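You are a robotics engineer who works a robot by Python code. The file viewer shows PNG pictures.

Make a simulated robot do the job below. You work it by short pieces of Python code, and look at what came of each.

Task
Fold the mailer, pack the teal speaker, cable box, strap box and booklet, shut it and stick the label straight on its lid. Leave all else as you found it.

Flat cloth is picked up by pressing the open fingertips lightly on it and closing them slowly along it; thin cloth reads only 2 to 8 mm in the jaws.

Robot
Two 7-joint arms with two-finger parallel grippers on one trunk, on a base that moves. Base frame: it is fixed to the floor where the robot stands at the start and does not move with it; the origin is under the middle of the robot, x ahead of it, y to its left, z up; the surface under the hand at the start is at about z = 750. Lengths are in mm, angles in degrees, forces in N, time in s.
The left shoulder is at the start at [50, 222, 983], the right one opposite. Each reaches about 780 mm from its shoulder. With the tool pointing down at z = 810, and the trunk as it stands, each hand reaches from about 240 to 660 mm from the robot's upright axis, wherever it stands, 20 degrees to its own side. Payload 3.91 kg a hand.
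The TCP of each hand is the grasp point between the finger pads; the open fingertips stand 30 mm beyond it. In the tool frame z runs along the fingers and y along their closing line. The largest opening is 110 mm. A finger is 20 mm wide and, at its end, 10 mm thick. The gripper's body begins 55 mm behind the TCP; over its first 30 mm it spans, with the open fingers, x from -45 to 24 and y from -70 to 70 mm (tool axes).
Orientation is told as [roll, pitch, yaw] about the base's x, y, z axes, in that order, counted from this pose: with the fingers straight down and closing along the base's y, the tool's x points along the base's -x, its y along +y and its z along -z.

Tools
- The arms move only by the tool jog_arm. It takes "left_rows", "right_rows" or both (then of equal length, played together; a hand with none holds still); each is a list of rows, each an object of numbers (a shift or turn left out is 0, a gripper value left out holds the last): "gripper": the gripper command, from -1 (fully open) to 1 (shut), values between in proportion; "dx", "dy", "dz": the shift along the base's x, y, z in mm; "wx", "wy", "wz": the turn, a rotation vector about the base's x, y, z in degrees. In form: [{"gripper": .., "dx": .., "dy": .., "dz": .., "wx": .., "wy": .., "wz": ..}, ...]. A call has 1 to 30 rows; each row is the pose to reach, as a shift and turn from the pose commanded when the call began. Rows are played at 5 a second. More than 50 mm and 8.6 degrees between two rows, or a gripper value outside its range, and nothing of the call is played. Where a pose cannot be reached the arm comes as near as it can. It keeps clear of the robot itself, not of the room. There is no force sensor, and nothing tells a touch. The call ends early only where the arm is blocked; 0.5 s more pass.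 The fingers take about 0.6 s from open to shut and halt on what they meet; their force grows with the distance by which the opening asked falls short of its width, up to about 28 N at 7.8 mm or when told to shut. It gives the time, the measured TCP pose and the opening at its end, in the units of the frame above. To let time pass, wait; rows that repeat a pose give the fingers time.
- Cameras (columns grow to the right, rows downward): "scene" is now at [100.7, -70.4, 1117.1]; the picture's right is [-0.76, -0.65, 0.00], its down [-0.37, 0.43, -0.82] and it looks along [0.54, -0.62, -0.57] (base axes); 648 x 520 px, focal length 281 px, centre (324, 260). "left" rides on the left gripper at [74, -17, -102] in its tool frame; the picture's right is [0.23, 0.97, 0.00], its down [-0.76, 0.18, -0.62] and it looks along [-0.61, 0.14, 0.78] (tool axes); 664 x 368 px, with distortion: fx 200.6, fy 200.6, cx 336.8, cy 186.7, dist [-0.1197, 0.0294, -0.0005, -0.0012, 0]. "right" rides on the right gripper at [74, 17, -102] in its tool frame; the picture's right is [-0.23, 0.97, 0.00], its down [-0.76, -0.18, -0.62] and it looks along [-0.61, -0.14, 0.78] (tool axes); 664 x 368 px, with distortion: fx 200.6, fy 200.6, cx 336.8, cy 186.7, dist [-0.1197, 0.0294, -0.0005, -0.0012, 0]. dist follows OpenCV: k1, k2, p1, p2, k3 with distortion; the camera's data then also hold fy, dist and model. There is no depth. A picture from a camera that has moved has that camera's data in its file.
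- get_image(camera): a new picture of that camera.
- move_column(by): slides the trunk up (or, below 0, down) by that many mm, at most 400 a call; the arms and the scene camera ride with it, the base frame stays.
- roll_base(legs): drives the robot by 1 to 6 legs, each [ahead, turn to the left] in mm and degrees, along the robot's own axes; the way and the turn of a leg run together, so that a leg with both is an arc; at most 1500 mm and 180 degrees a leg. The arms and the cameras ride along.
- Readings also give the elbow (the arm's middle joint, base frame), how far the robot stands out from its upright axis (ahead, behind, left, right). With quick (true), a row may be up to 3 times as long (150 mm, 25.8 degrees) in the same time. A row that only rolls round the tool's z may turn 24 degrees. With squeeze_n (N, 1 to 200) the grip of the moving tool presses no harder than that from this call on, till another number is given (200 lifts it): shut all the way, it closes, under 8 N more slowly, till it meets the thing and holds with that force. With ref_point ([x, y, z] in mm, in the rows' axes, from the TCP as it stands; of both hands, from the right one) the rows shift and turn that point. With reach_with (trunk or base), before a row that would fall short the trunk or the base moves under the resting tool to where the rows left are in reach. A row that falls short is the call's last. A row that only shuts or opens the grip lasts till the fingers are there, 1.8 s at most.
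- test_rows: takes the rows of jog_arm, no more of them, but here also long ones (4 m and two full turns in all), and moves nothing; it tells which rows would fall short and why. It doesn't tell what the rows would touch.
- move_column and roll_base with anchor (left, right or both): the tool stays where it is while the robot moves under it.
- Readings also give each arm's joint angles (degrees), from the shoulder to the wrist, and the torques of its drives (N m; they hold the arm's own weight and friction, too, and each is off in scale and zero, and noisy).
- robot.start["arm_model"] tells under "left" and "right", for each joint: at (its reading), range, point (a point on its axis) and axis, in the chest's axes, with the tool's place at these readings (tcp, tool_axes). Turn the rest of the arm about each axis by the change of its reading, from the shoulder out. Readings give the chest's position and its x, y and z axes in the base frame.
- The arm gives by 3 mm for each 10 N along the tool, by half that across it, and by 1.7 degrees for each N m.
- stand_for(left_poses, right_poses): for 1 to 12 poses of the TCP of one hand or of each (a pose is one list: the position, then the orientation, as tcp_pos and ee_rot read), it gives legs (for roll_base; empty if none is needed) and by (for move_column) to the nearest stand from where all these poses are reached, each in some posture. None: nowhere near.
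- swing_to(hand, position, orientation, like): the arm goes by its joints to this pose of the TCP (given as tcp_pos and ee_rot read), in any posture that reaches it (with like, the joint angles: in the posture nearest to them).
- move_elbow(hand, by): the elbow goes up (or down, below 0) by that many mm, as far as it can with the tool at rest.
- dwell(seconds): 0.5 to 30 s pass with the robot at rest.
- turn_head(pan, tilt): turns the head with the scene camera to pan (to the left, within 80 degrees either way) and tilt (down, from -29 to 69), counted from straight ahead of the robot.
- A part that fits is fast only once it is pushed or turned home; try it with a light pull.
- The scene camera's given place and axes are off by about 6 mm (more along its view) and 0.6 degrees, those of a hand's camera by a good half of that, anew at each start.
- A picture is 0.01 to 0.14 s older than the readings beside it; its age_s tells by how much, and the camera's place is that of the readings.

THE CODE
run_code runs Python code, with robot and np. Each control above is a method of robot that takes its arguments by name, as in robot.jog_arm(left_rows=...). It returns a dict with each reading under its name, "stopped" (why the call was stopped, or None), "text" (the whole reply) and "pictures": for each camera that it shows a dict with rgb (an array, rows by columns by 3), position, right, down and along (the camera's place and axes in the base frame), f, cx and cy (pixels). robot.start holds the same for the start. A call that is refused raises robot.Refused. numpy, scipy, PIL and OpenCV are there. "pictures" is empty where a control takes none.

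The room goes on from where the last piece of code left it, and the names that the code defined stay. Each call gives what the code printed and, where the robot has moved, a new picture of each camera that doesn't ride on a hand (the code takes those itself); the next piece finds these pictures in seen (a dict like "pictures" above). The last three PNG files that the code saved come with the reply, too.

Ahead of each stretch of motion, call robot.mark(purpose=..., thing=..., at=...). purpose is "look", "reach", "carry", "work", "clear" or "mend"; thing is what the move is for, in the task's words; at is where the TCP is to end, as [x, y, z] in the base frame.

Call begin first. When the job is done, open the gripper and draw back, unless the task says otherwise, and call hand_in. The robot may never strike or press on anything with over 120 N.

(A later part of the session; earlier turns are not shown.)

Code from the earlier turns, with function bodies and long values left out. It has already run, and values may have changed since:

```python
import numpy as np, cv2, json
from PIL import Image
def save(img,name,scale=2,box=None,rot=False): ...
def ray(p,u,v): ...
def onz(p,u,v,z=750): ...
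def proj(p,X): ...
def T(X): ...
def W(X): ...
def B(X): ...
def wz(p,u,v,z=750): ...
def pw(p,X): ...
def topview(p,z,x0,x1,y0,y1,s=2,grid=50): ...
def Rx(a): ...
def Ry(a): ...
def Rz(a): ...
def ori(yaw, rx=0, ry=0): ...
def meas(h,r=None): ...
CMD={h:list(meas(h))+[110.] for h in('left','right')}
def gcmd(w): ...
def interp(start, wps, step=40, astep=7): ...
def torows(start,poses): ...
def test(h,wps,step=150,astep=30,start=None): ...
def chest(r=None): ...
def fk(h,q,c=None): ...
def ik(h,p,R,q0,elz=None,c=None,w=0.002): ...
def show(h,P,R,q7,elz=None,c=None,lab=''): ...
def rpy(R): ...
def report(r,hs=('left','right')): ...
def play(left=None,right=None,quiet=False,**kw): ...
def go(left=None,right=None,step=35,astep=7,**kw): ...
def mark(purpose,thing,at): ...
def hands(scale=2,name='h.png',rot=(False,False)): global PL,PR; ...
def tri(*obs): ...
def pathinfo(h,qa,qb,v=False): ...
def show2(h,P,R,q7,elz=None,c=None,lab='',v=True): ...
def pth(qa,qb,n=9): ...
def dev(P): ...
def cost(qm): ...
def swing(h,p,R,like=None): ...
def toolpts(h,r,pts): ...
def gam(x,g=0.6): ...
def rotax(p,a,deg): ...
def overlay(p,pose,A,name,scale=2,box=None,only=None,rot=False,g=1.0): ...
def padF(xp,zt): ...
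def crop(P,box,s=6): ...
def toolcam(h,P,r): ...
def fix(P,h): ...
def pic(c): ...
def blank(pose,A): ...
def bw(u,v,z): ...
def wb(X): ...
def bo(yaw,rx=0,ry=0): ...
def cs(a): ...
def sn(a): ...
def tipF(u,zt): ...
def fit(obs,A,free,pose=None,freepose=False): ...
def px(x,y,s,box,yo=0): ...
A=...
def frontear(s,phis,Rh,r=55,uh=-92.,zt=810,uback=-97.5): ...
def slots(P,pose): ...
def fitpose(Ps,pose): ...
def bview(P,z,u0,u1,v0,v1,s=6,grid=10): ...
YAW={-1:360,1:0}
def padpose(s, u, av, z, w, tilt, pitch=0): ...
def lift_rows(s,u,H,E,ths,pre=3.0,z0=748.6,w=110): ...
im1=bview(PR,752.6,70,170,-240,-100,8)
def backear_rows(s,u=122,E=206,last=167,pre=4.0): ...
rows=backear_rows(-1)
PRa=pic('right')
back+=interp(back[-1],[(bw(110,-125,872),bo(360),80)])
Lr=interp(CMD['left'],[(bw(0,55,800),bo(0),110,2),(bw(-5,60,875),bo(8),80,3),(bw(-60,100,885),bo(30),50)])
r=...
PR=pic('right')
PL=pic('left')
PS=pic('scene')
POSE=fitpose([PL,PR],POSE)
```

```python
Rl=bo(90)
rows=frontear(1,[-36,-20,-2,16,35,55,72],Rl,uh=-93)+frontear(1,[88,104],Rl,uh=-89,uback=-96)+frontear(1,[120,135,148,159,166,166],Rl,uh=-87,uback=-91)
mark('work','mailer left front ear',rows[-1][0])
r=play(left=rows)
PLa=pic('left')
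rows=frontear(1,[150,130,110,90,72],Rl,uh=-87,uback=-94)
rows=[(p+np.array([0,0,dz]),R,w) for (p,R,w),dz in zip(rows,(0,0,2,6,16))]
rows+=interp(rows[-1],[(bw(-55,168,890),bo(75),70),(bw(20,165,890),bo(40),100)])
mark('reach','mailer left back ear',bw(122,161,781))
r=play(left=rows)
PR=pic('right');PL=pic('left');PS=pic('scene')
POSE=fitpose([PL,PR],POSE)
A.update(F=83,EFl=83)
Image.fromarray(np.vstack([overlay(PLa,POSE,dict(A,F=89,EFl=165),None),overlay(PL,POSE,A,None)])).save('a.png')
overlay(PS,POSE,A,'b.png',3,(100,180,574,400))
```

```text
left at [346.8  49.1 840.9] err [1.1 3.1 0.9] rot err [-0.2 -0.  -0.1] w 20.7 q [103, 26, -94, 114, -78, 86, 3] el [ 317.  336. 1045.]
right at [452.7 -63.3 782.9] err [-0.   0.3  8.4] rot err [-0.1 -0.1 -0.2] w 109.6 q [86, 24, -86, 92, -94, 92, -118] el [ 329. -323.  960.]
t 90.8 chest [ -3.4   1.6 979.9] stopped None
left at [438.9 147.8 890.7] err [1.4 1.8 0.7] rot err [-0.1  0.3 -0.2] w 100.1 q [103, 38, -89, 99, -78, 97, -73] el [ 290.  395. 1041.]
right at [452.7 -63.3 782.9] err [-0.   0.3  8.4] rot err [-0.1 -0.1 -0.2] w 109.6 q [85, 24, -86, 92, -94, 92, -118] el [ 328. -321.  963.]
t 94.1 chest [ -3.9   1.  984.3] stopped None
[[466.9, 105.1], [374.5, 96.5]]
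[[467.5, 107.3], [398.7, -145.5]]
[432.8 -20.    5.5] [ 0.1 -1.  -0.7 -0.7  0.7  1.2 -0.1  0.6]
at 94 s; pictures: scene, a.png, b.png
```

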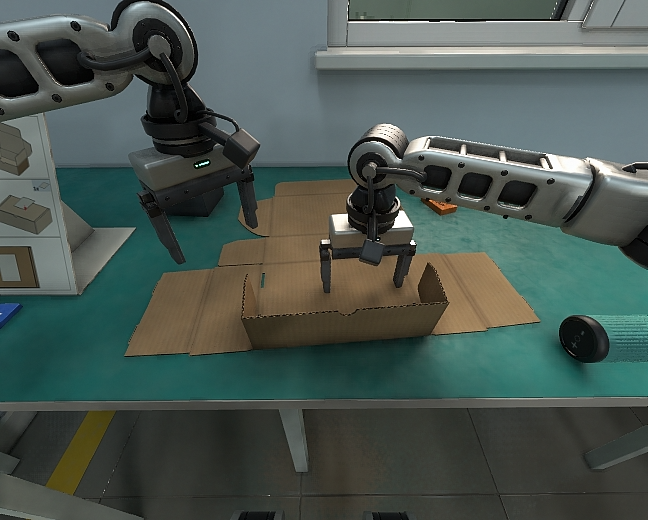

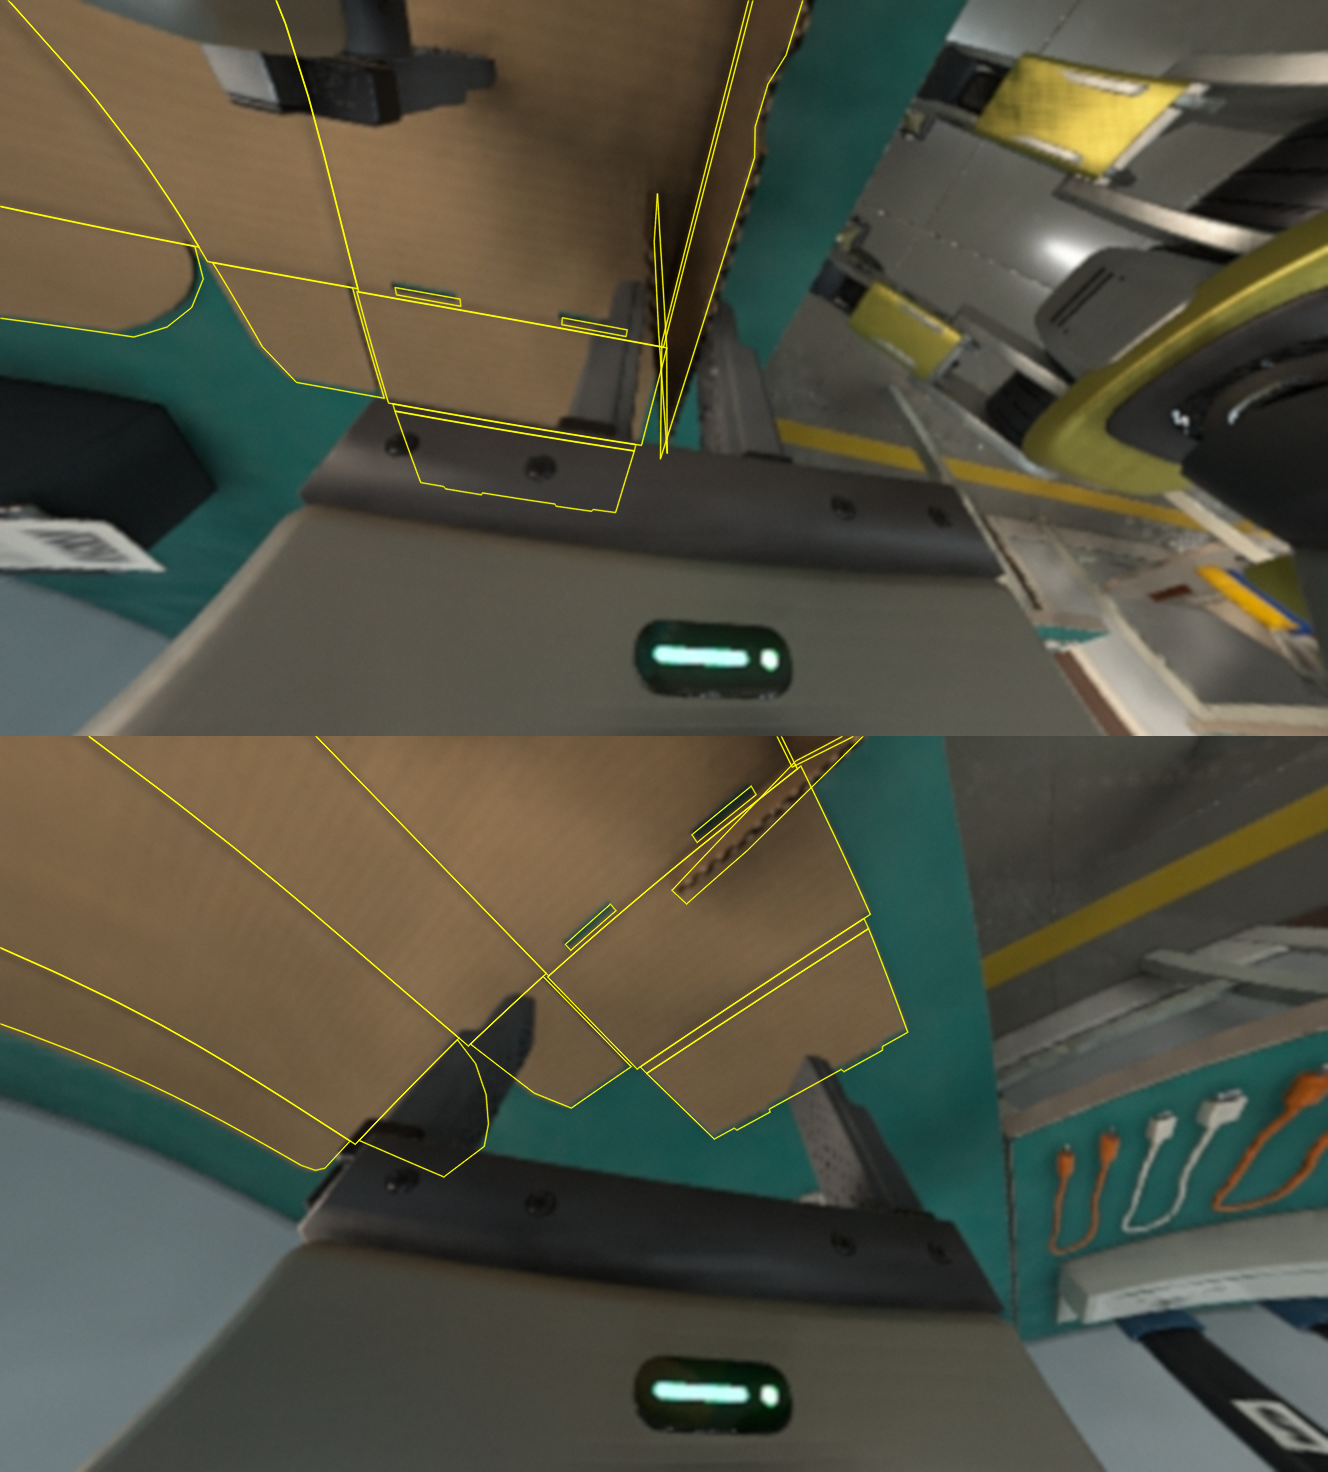

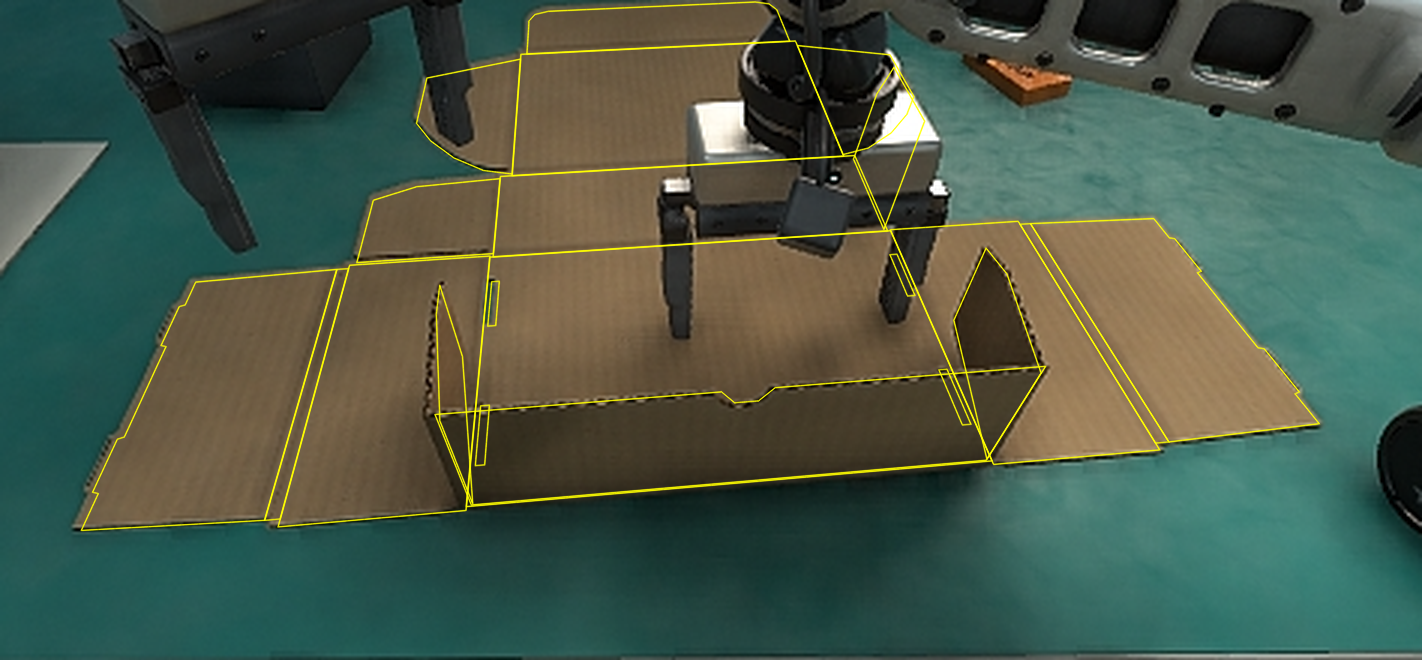

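```python
CMD['left'][0]=CMD['left'][0]+np.array([1.2,2.0,0.2])
mark('reach','mailer left back ear',bw(122,150,781))
rows=interp(CMD['left'],[(bw(105,162,850),bo(12),110),padpose(1,122,215,775,110,2)+(2,),padpose(1,122,214,756,110,2),padpose(1,122,213,749,110,2)+(2,)])
r=play(left=rows)
print(r['left_joint torques'], wb(meas('left')[0]))
PL=pic('left'); im1=bview(PL,752.6,70,170,100,240,8)
r=play(left=[padpose(1,122,av,749,110,2) for av in (207,202.5,202.5)])
print(r['left_joint torques'], wb(meas('left')[0]))
PL=pic('left'); Image.fromarray(np.vstack([im1,bview(PL,752.6,70,170,100,240,8)])).save('a.png')
```

```text
left at [539.2 149.4 781.5] err [ 0.2 -0.7  0.6] rot err [ 0.2 -0.3 -0.1] w 109.7 q [90, 28, -92, 72, -89, 86, -130] el [321. 345. 986.]
right at [452.7 -63.3 782.9] err [-0.   0.3  8.4] rot err [-0.1 -0.1 -0.2] w 109.6 q [85, 24, -86, 92, -94, 92, -118] el [ 328. -321.  963.]
t 96.2 chest [ -4.    1.  984.4] stopped None
[13.57, -1.36, 4.95, -0.61, 0.42, 0.05, -0.05] [122.18006648 158.36023684 781.5       ]
left at [538.7 146.  780.8] err [-1.2  6.3 -0.1] rot err [0.7 0.1 0.2] w 109.8 q [90, 27, -92, 72, -89, 87, -129] el [320. 340. 984.]
right at [452.7 -63.3 782.9] err [-0.   0.3  8.4] rot err [-0.1 -0.1 -0.2] w 109.6 q [85, 24, -86, 92, -94, 92, -118] el [ 329. -322.  966.]
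t 97.1 chest [ -3.7   2.7 984.6] stopped None
[12.47, -6.42, 7.1, 1.46, 1.55, -2.17, 0.02] [121.37573371 155.01164776 780.8       ]
at 97 s; pictures: scene, a.png
```

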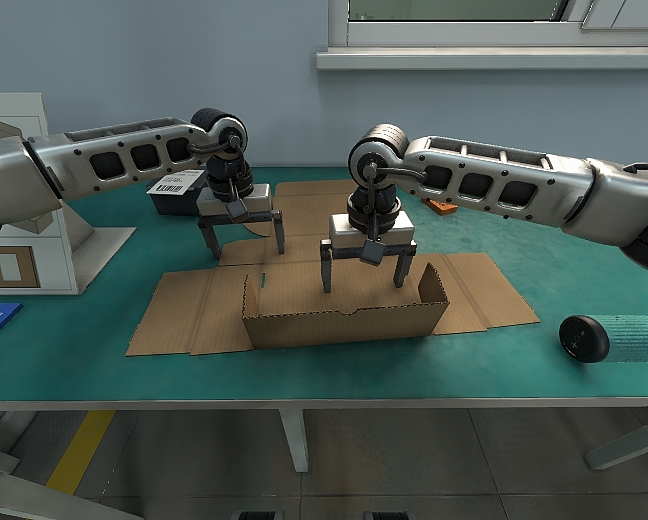

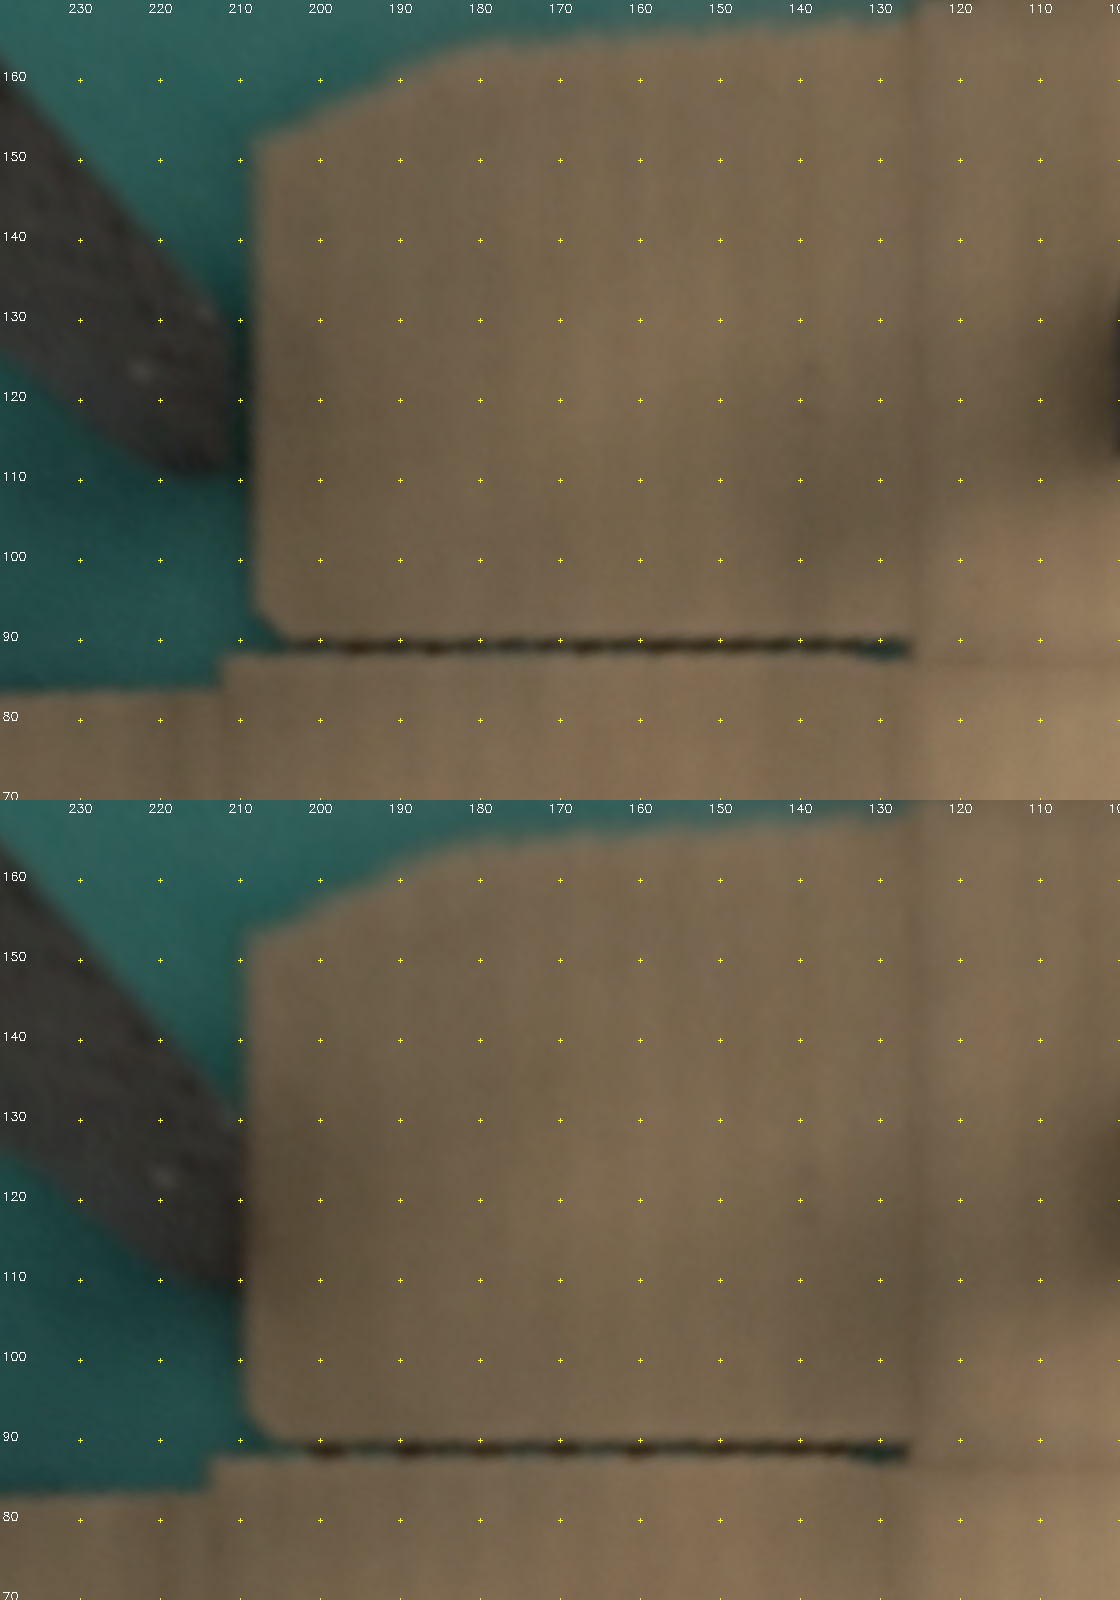

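```python
def backear_rows(s,u=122,E=208,H=125,last=167,pre=4.0):
    rows=lift_rows(s,u,H,E,(9,18,27,36,44,51),pre=pre)[3:]
    rows+=[padpose(s,u,av+H-123,z,w,t) for av,z,w,t in [(158,819,100,4),(146,818,88,6),(134,815,74,9)]]
    for th,w,t in [(92,62,12),(106,50,15),(120,42,18),(134,38,20),(147,36,20),(158,36,20),(last,36,20),(last,36,20)]:
        rows.append(padpose(s,u,H+1+61*cs(th),751.5+61*sn(th),w,t))
    return rows
rows=backear_rows(1,last=165.5)
mark('work','mailer left back ear',rows[-1][0])
r=play(left=rows)
print(r['left_joint torques'])
PLa=pic('left')
def earpose(beta,pitch,w,a=55,h=65,v=125.5,dz=0):
    R=bo(0,0,-pitch)
    return (bw(86+a*cs(beta)-h*sn(beta),v,751.5+a*sn(beta)+h*cs(beta)+dz)-R@np.array([0,0,15.]),R,float(w))
back=[padpose(1,122,126+62*cs(th),751.5+62*sn(th),w,t) for th,w,t in [(150,38,20),(130,42,17),(110,44,11),(92,44,6),(78,44,2)]]
back+=interp(back[-1],[earpose(0,-10,26)+(2,)])
mark('reach','mailer left back ear',back[-1][0])
r=play(left=back)
PL=pic('left');PR=pic('right')
POSE=fitpose([PL,PR],POSE)
A['EBl']=84
Image.fromarray(np.vstack([overlay(PLa,POSE,dict(A,EBl=165),None,rot=True),overlay(PL,POSE,A,None,rot=True)])).save('a.png')
overlay(PR,POSE,A,'b.png',rot=True)
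```

```text
left at [546.6  51.5 801.7] err [-1.8 -0.3  0.6] rot err [ 0.2 -0.1 -0.1] w 36.1 q [87, 21, -86, 69, -81, 76, -129] el [330. 314. 972.]
right at [452.8 -63.4 782.9] err [0.1 0.2 8.4] rot err [-0.1 -0.2 -0.2] w 109.6 q [86, 24, -86, 92, -94, 92, -118] el [ 328. -324.  963.]
t 100.8 chest [ -3.6   1.9 983. ] stopped None
[14.78, -1.85, 6.26, -0.43, 0.29, -0.51, -0.04]
left at [562.1 118.8 830.4] err [-1.6  0.  -0.9] rot err [ 0.1  0.2 -0.3] w 26.4 q [94, 10, -91, 43, -80, 101, -142] el [ 344.  257. 1004.]
right at [452.8 -63.4 782.9] err [0.1 0.2 8.4] rot err [-0.1 -0.2 -0.2] w 109.6 q [86, 24, -86, 92, -94, 92, -118] el [ 328. -324.  963.]
t 102.7 chest [ -3.6   1.8 983. ] stopped None
[[466.6, 106.8]]
[[467.6, 104.7], [399.3, -144.8]]
[433.2 -19.7   5.5] [-0.6  0.5  0.4 -1.6  0.2  0.9]
at 103 s; pictures: scene, a.png, b.png
```

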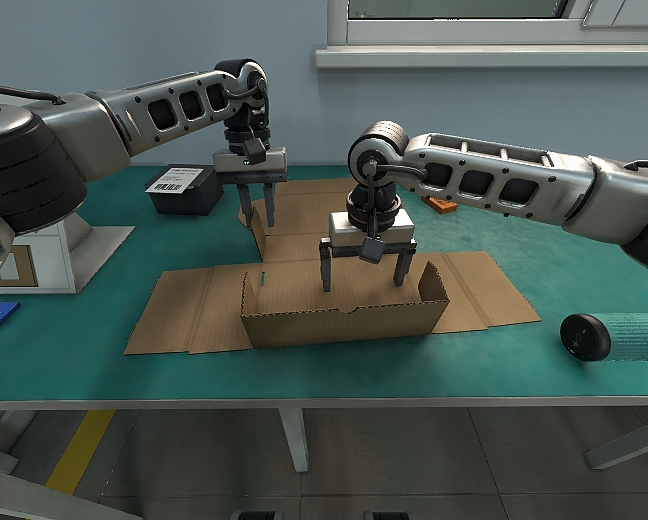

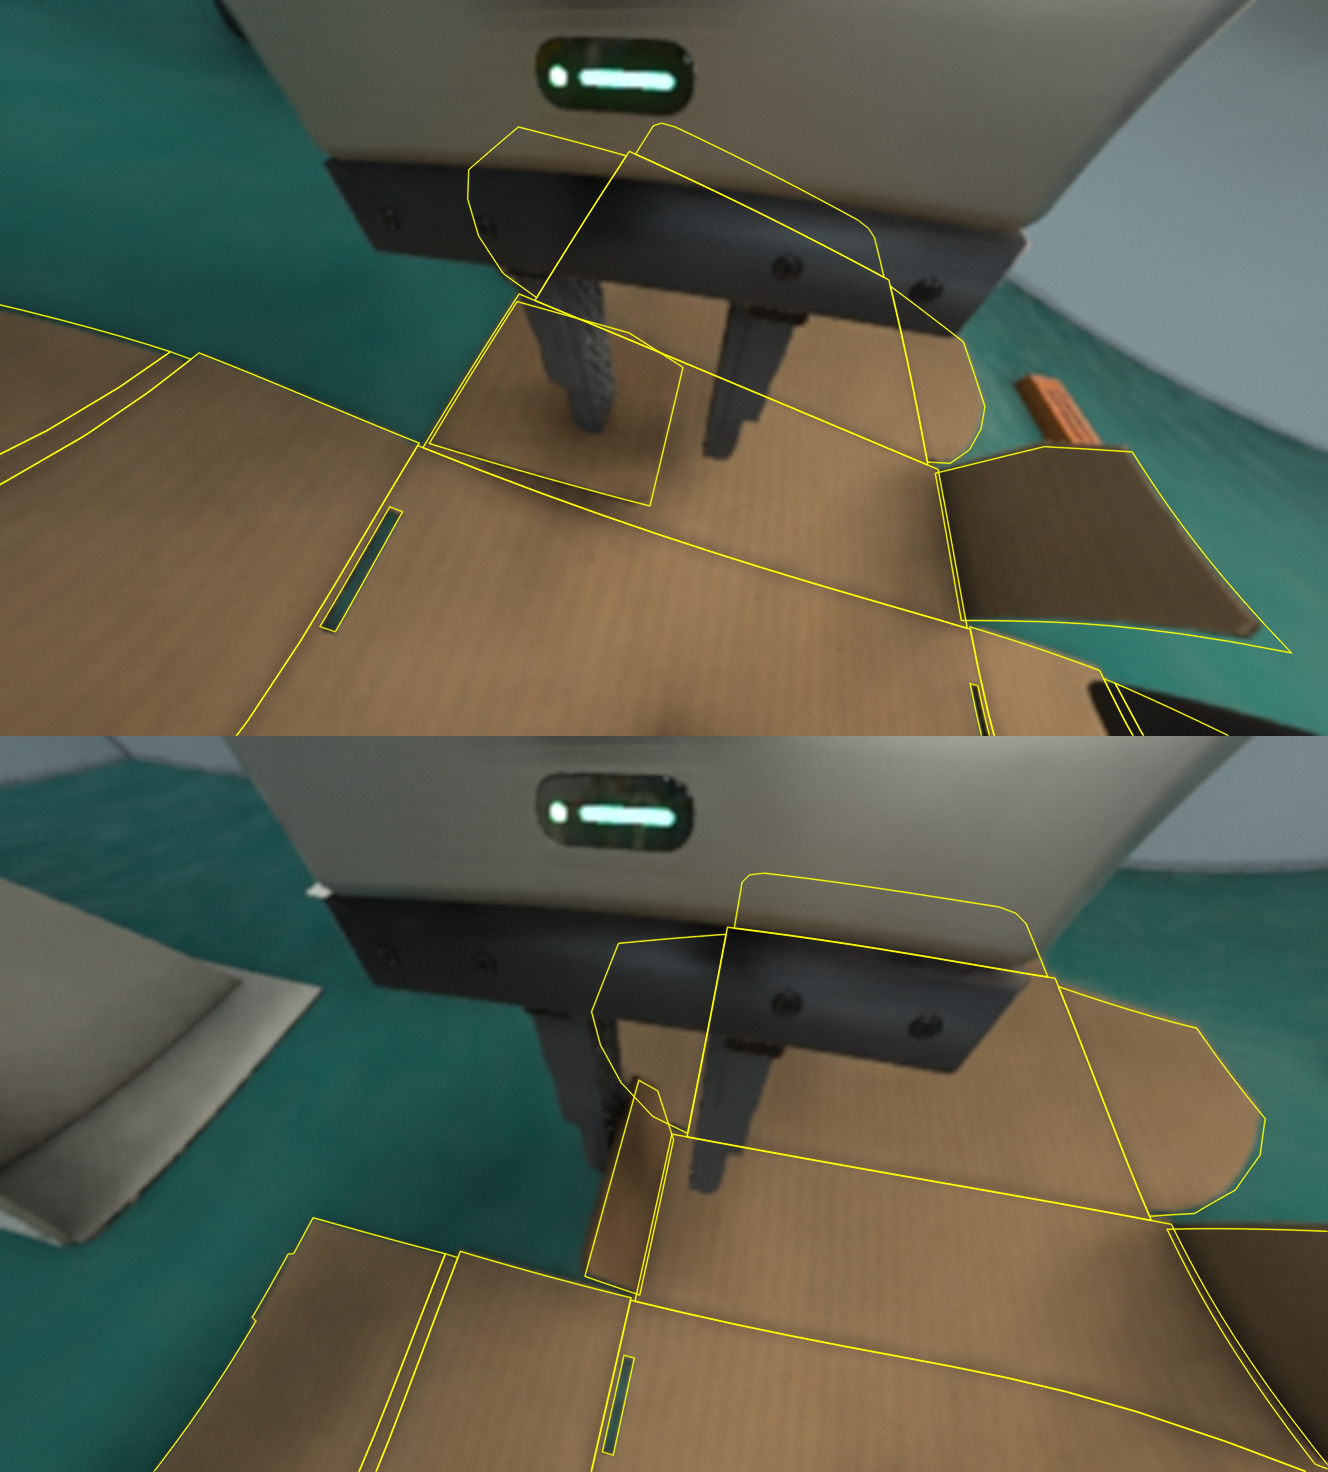

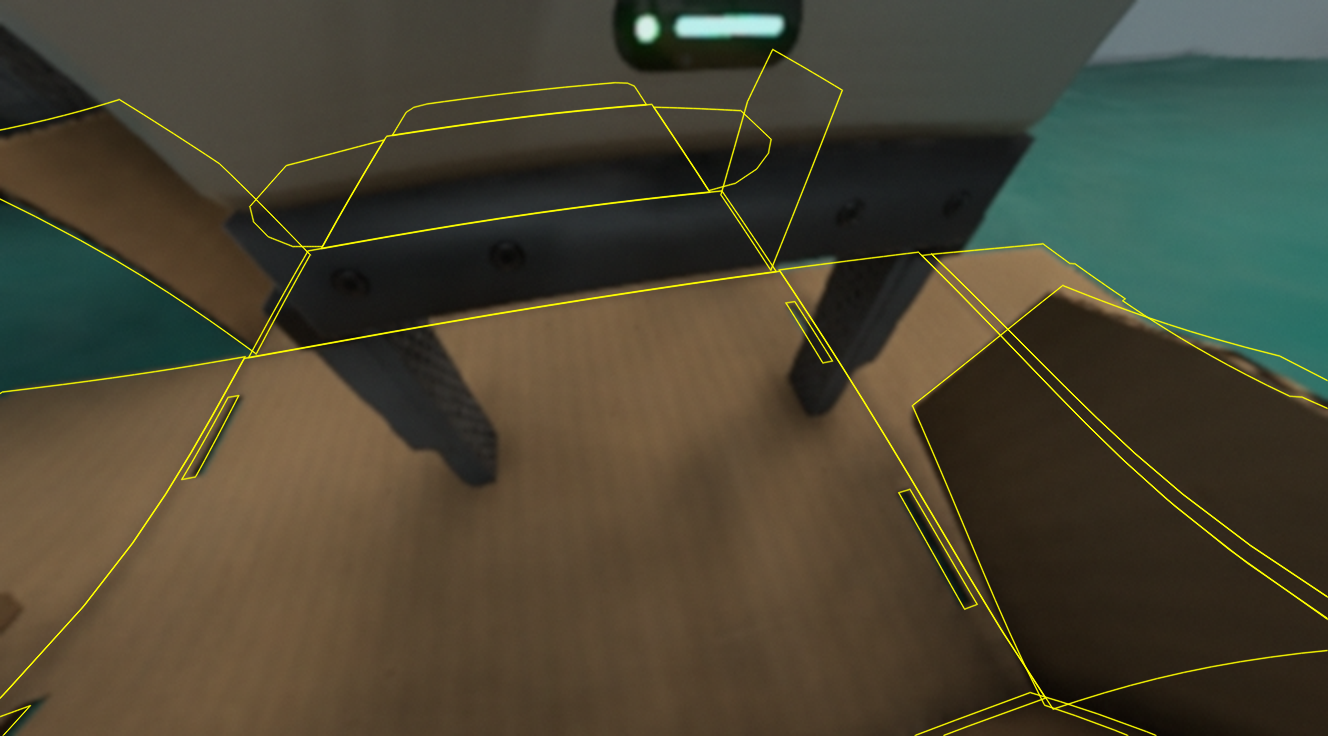

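```python
mark('work','mailer back wall',earpose(90,22,0)[0])
r=play(left=[earpose(0,-10,0)],squeeze_n=10)
rows=[earpose(b,-10+32*b/90,0) for b in (3,9,17,26,35,44,53,62,70,77,83,87)]
r=play(left=rows)
print(r['left_joint torques'])
PL=pic('left');PR=pic('right');PS=pic('scene')
POSE=fitpose([PL,PR],POSE)
A.update(B=82,EBl=90)
Image.fromarray(np.vstack([overlay(PL,POSE,A,None,rot=True),overlay(PR,POSE,A,None,rot=True)])).save('a.png')
overlay(PS,POSE,A,'b.png',2.5,(70,20,590,400))
```

```text
left at [563.1 119.8 830.4] err [-1.   0.8 -0.9] rot err [ 0.2  0.  -0. ] w 2.6 q [94, 11, -91, 43, -81, 101, -141] el [ 344.  261. 1001.]
right at [452.8 -63.4 782.9] err [0.1 0.2 8.4] rot err [-0.1 -0.2 -0.2] w 109.6 q [86, 24, -86, 92, -94, 92, -118] el [ 328. -324.  963.]
t 104.2 chest [ -3.7   1.9 982.9] stopped None
left at [441.3 108.8 826.3] err [1.6 1.8 2.5] rot err [-0.  -0.8  0.1] w 2.7 q [100, 35, -97, 115, -105, 84, -93] el [ 298.  381. 1024.]
right at [452.1 -62.8 782.9] err [-0.6  0.8  8.4] rot err [0.  0.  0.3] w 109.4 q [86, 24, -86, 92, -94, 93, -118] el [ 327. -322.  958.]
t 107.1 chest [ -2.    1.3 980.1] stopped None
[9.67, -2.54, 5.85, 0.61, 1.36, -0.45, -0.17]
[[465.7, 115.5], [462.5, 105.5]]
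[[463.3, 105.3], [397.8, -144.2]]
[430.7 -18.9   5.9] [ 1.8  8.  -1.3 -1.9 -0.5 -2.1  0.2  1. ]
at 107 s; pictures: scene, a.png, b.png
```

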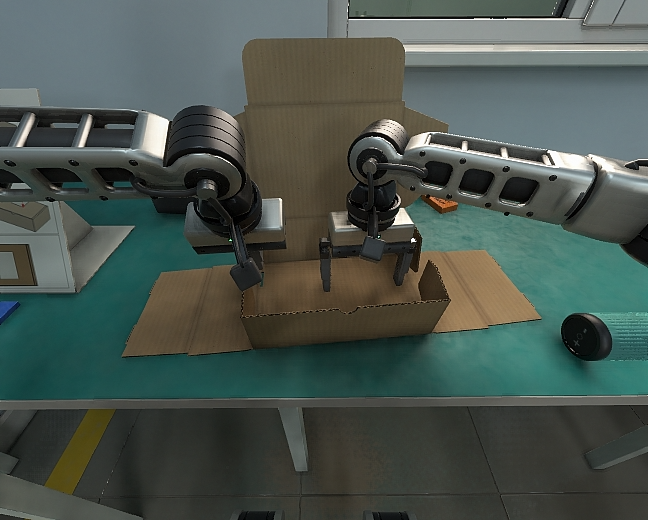

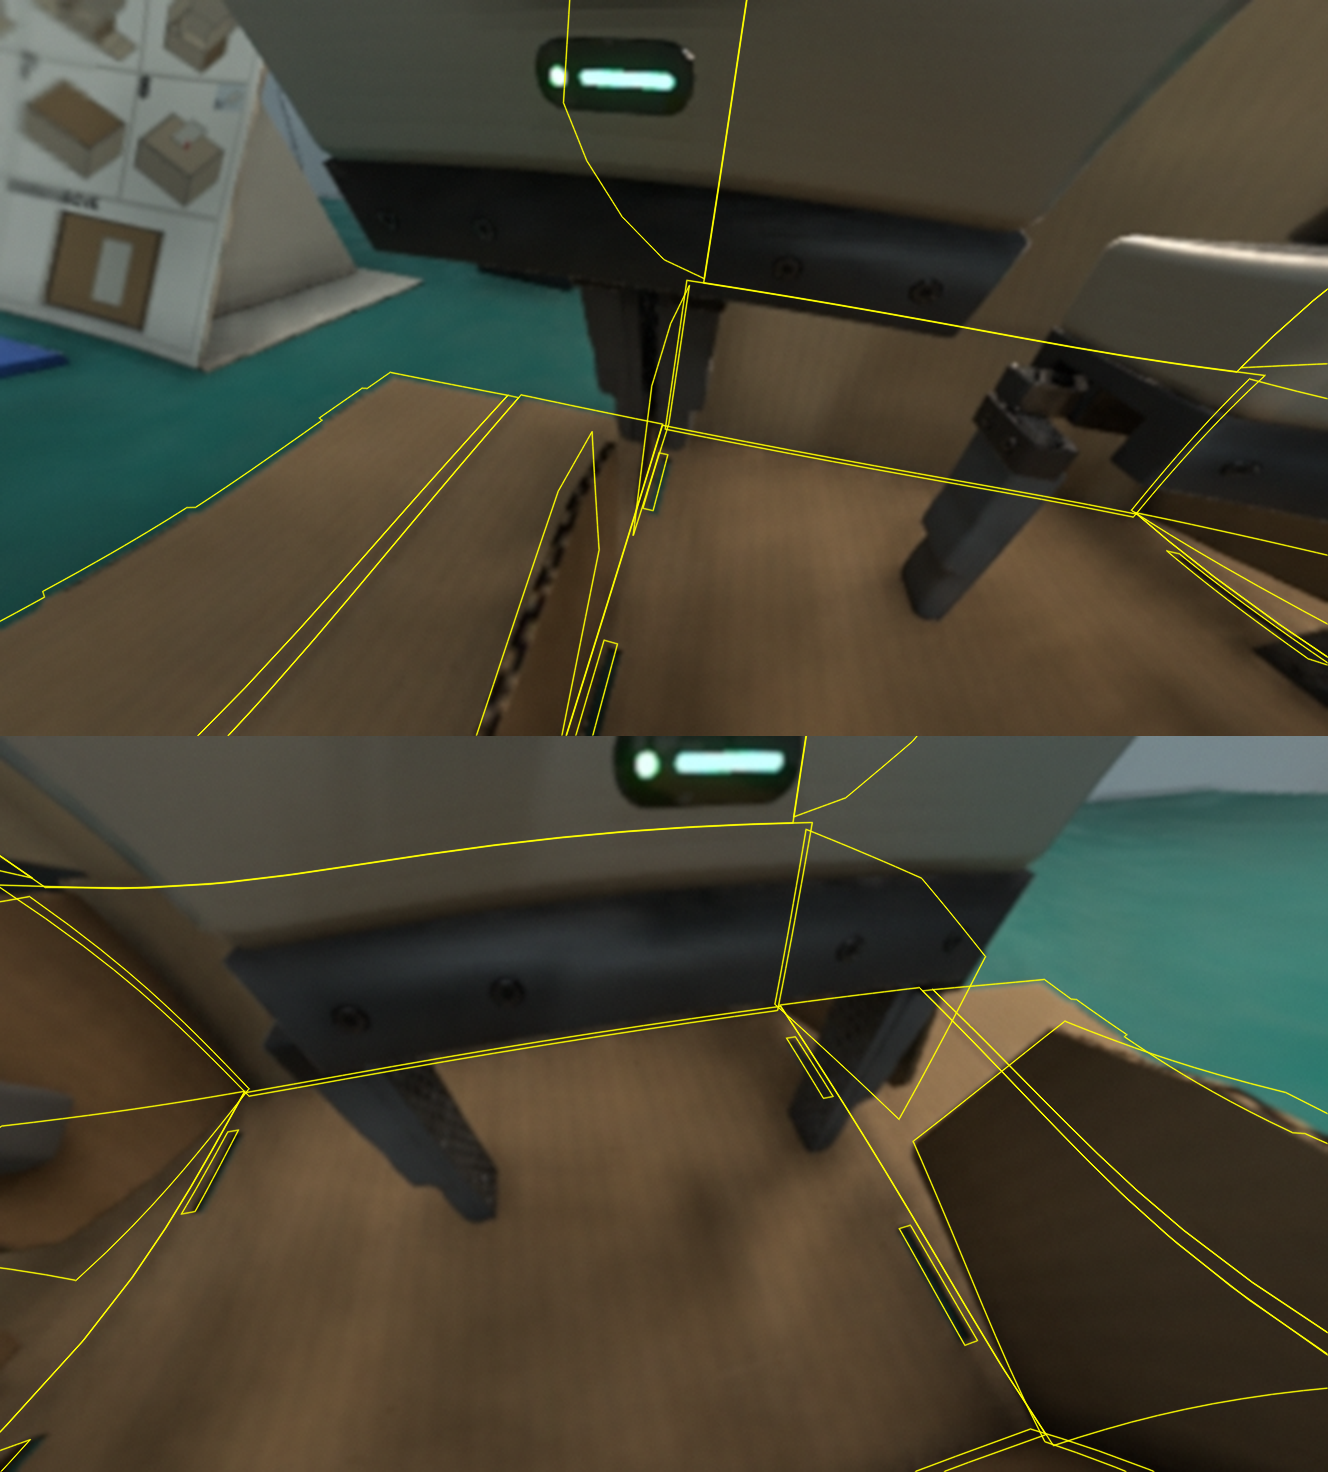

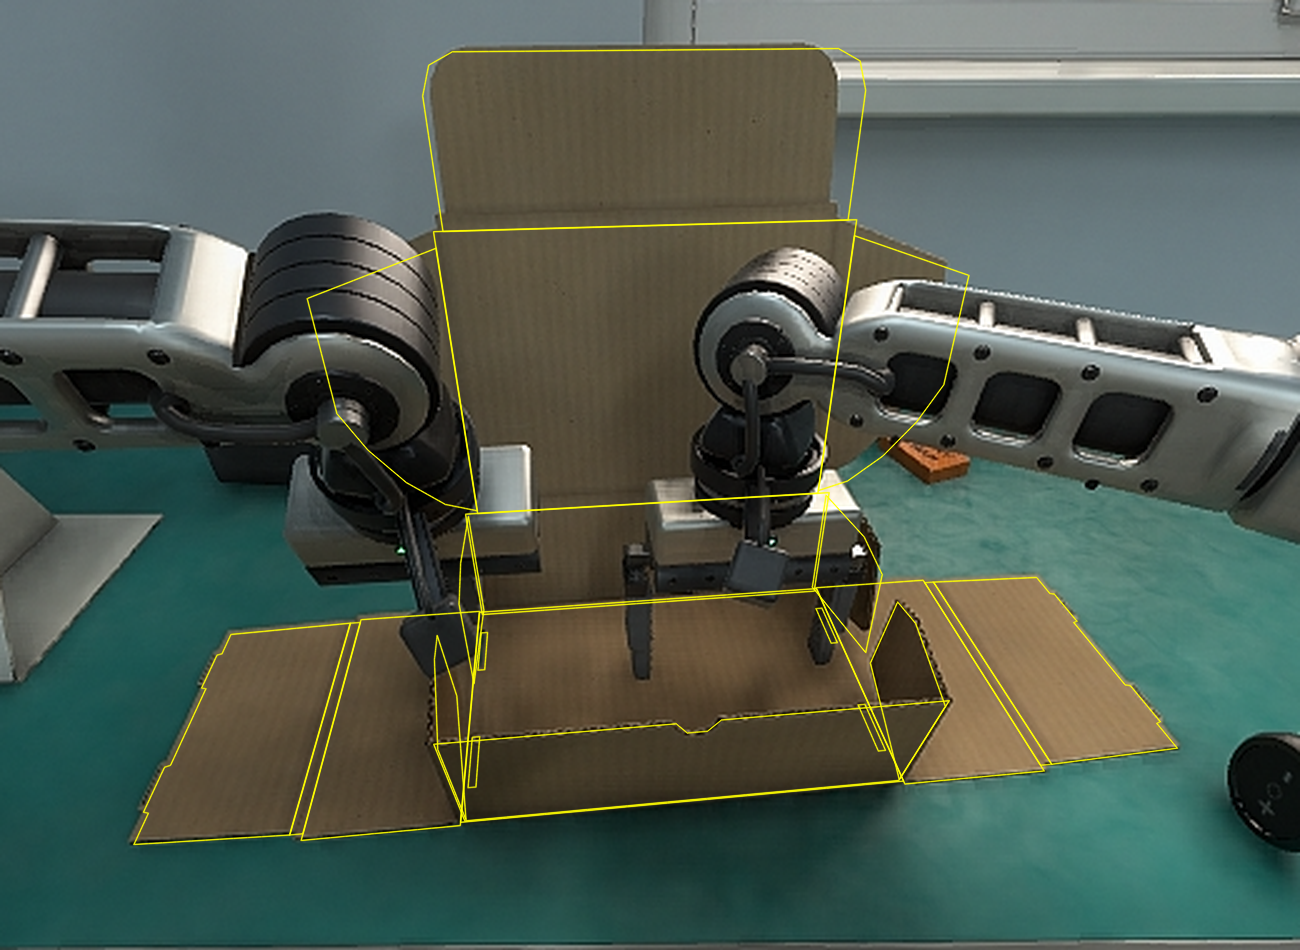

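```python
bx=(70,20)
A=fit([(PS,'L',2,px(437,215,2.5,bx)),(PS,'L',3,px(836,203,2.5,bx)),(PS,'T',2,px(431,86,2.5,bx)),(PS,'T',7,px(839,79,2.5,bx)),(PS,'Wr',5,px(946,260,2.5,bx))],A,['B','L','T'])
A=fit([(PR,'EBr',1,px(1328-903,736-(1088-736),2,(0,0))),(PR,'EBl',1,px(1328-30,736-(1252-736),2,(0,0)))],A,['B','EBr','EBl'])
Image.fromarray(np.vstack([overlay(PL,POSE,A,None,rot=True,g=0.7),overlay(PR,POSE,A,None,rot=True,g=0.7)])).save('a.png')
overlay(PS,POSE,A,'b.png',2.5,(70,20,590,400))
```

```text
{'B': np.float64(76.0), 'L': np.float64(0.1), 'T': np.float64(3.0)} [] res [ 1.   5.3  1.6  5.6 -0.1  6.   2.5  6.5  1.6  4.2]
{'B': np.float64(72.0), 'EBr': np.float64(85.8), 'EBl': np.float64(92.9)} [] res [-0.1 -0.5  0.1  0.4]
at 107 s; pictures: a.png, b.png
```

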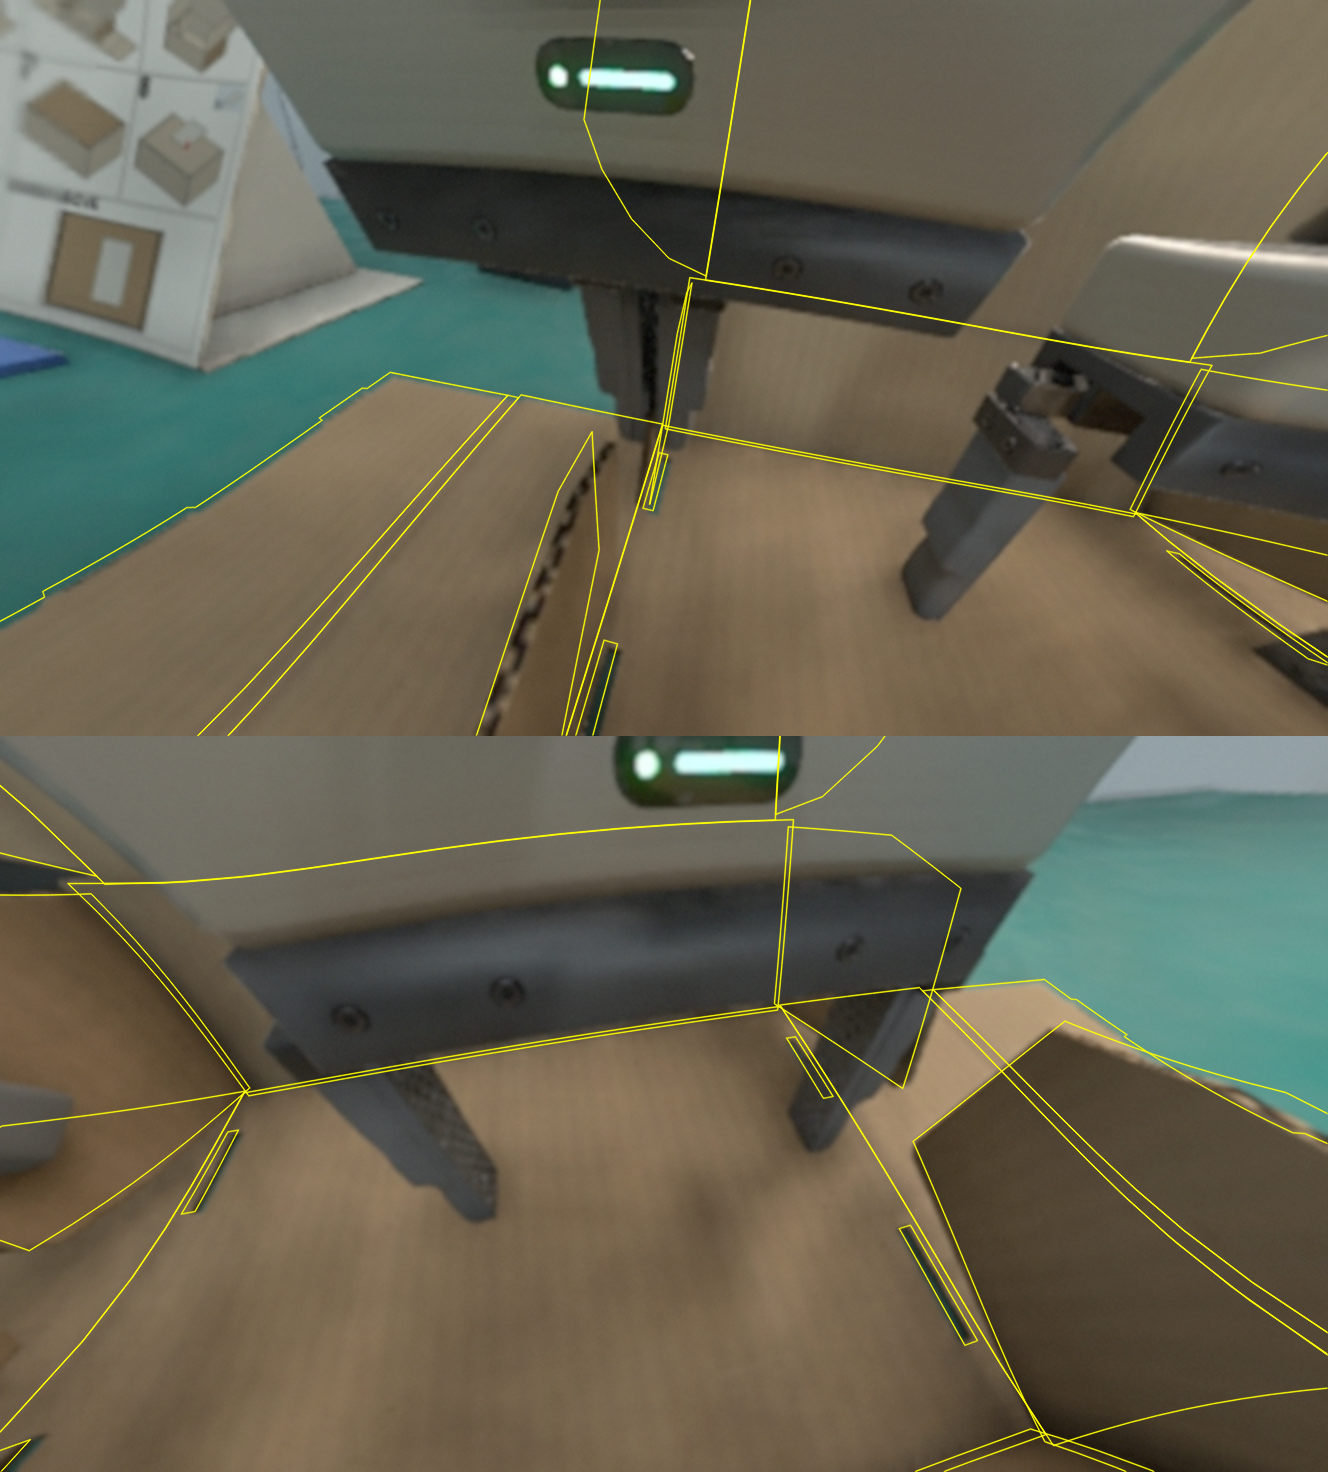

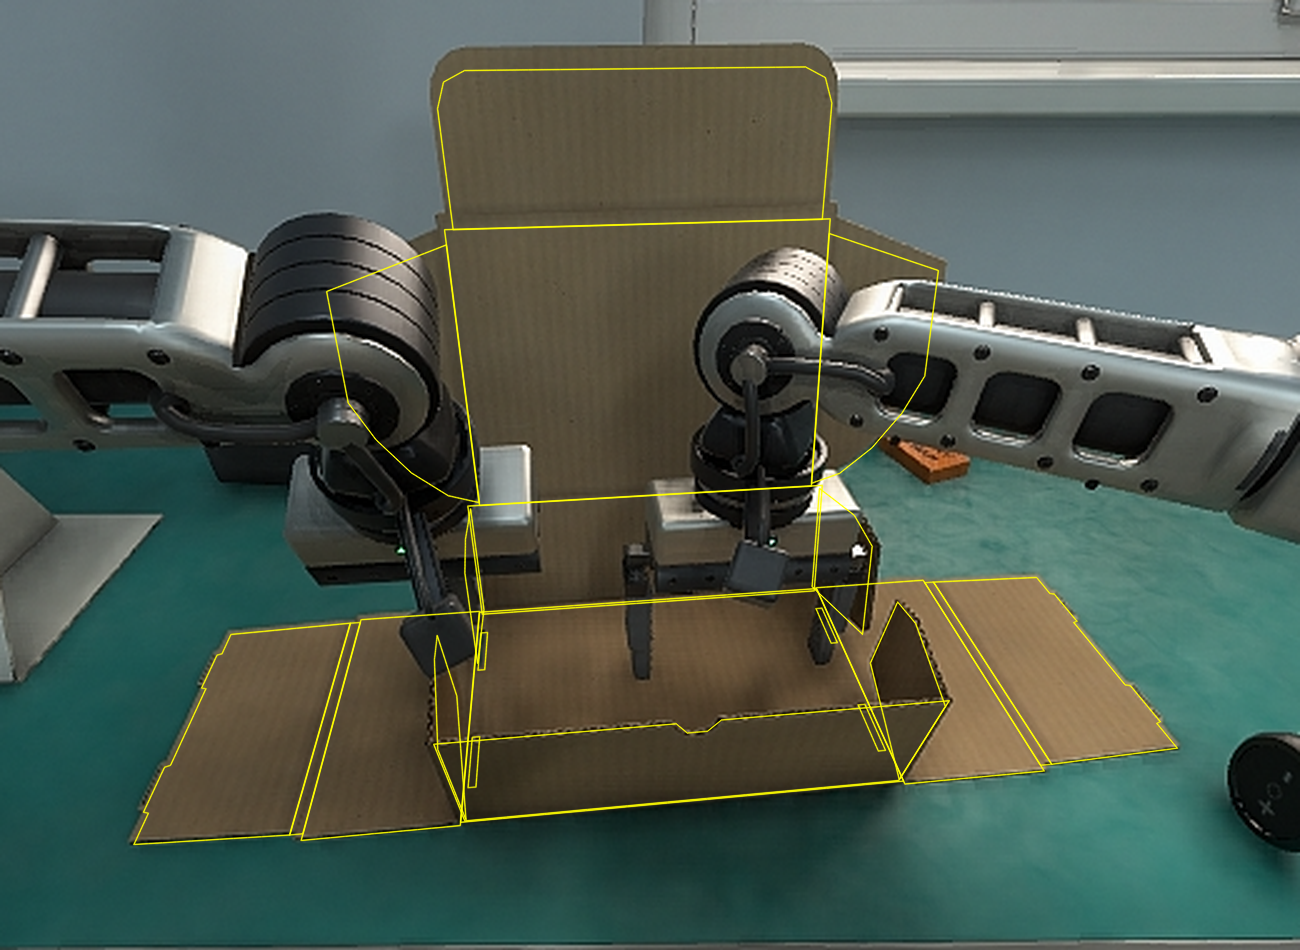

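```python
def earpose(s,beta,pitch,w,a=56,h=50,v=126,dz=0):
    R=bo(YAW[s],0,-pitch)
    return (bw(86+a*cs(beta)-h*sn(beta),s*v,751.5+a*sn(beta)+h*cs(beta)+dz)-R@np.array([0,0,15.]),R,float(w))
POSE=[431.5,-19.3,5.7]
e=earpose(-1,73,-4,40,v=127)
mark('reach','mailer right back ear',e[0])
r=go(right=[(bw(18,-45,800),bo(360),110,2),(bw(25,-50,860),bo(360),70,2),(bw(40,-75,886),bo(360,0,2),45,1),(bw(58,-125,884),e[1],40,2),e+(3,)])
PL=pic('left');PR=pic('right');PS=pic('scene')
POSE=fitpose([PL,PR],POSE)
Image.fromarray(np.vstack([overlay(PL,POSE,A,None,rot=True,g=0.7),overlay(PR,POSE,A,None,rot=True,g=0.7)])).save('a.png')
```

```text
left at [440.4 107.3 825.5] err [0.8 0.3 1.7] rot err [ 0.  -0.4  0.1] w 2.6 q [100, 35, -97, 115, -105, 84, -93] el [ 300.  379. 1024.]
right at [ 499.7 -140.4  834.2] err [ 0.3 -0.3 -0.4] rot err [ 0.2  0.  -0.1] w 40.0 q [92, 29, -85, 80, -86, 99, -134] el [ 318. -350.  994.]
t 110.5 chest [ -2.2   1.7 982.7] stopped None
[[490.3, -138.6], [466.5, 115.6], [464.7, 106.1]]
[[490.0, -137.6]]
[432.1 -20.    5.7] [ 0.3 -1.7  0.8  9.4 -1.  -0.1 -0.1 -0.6]
at 111 s; pictures: scene, a.png
```

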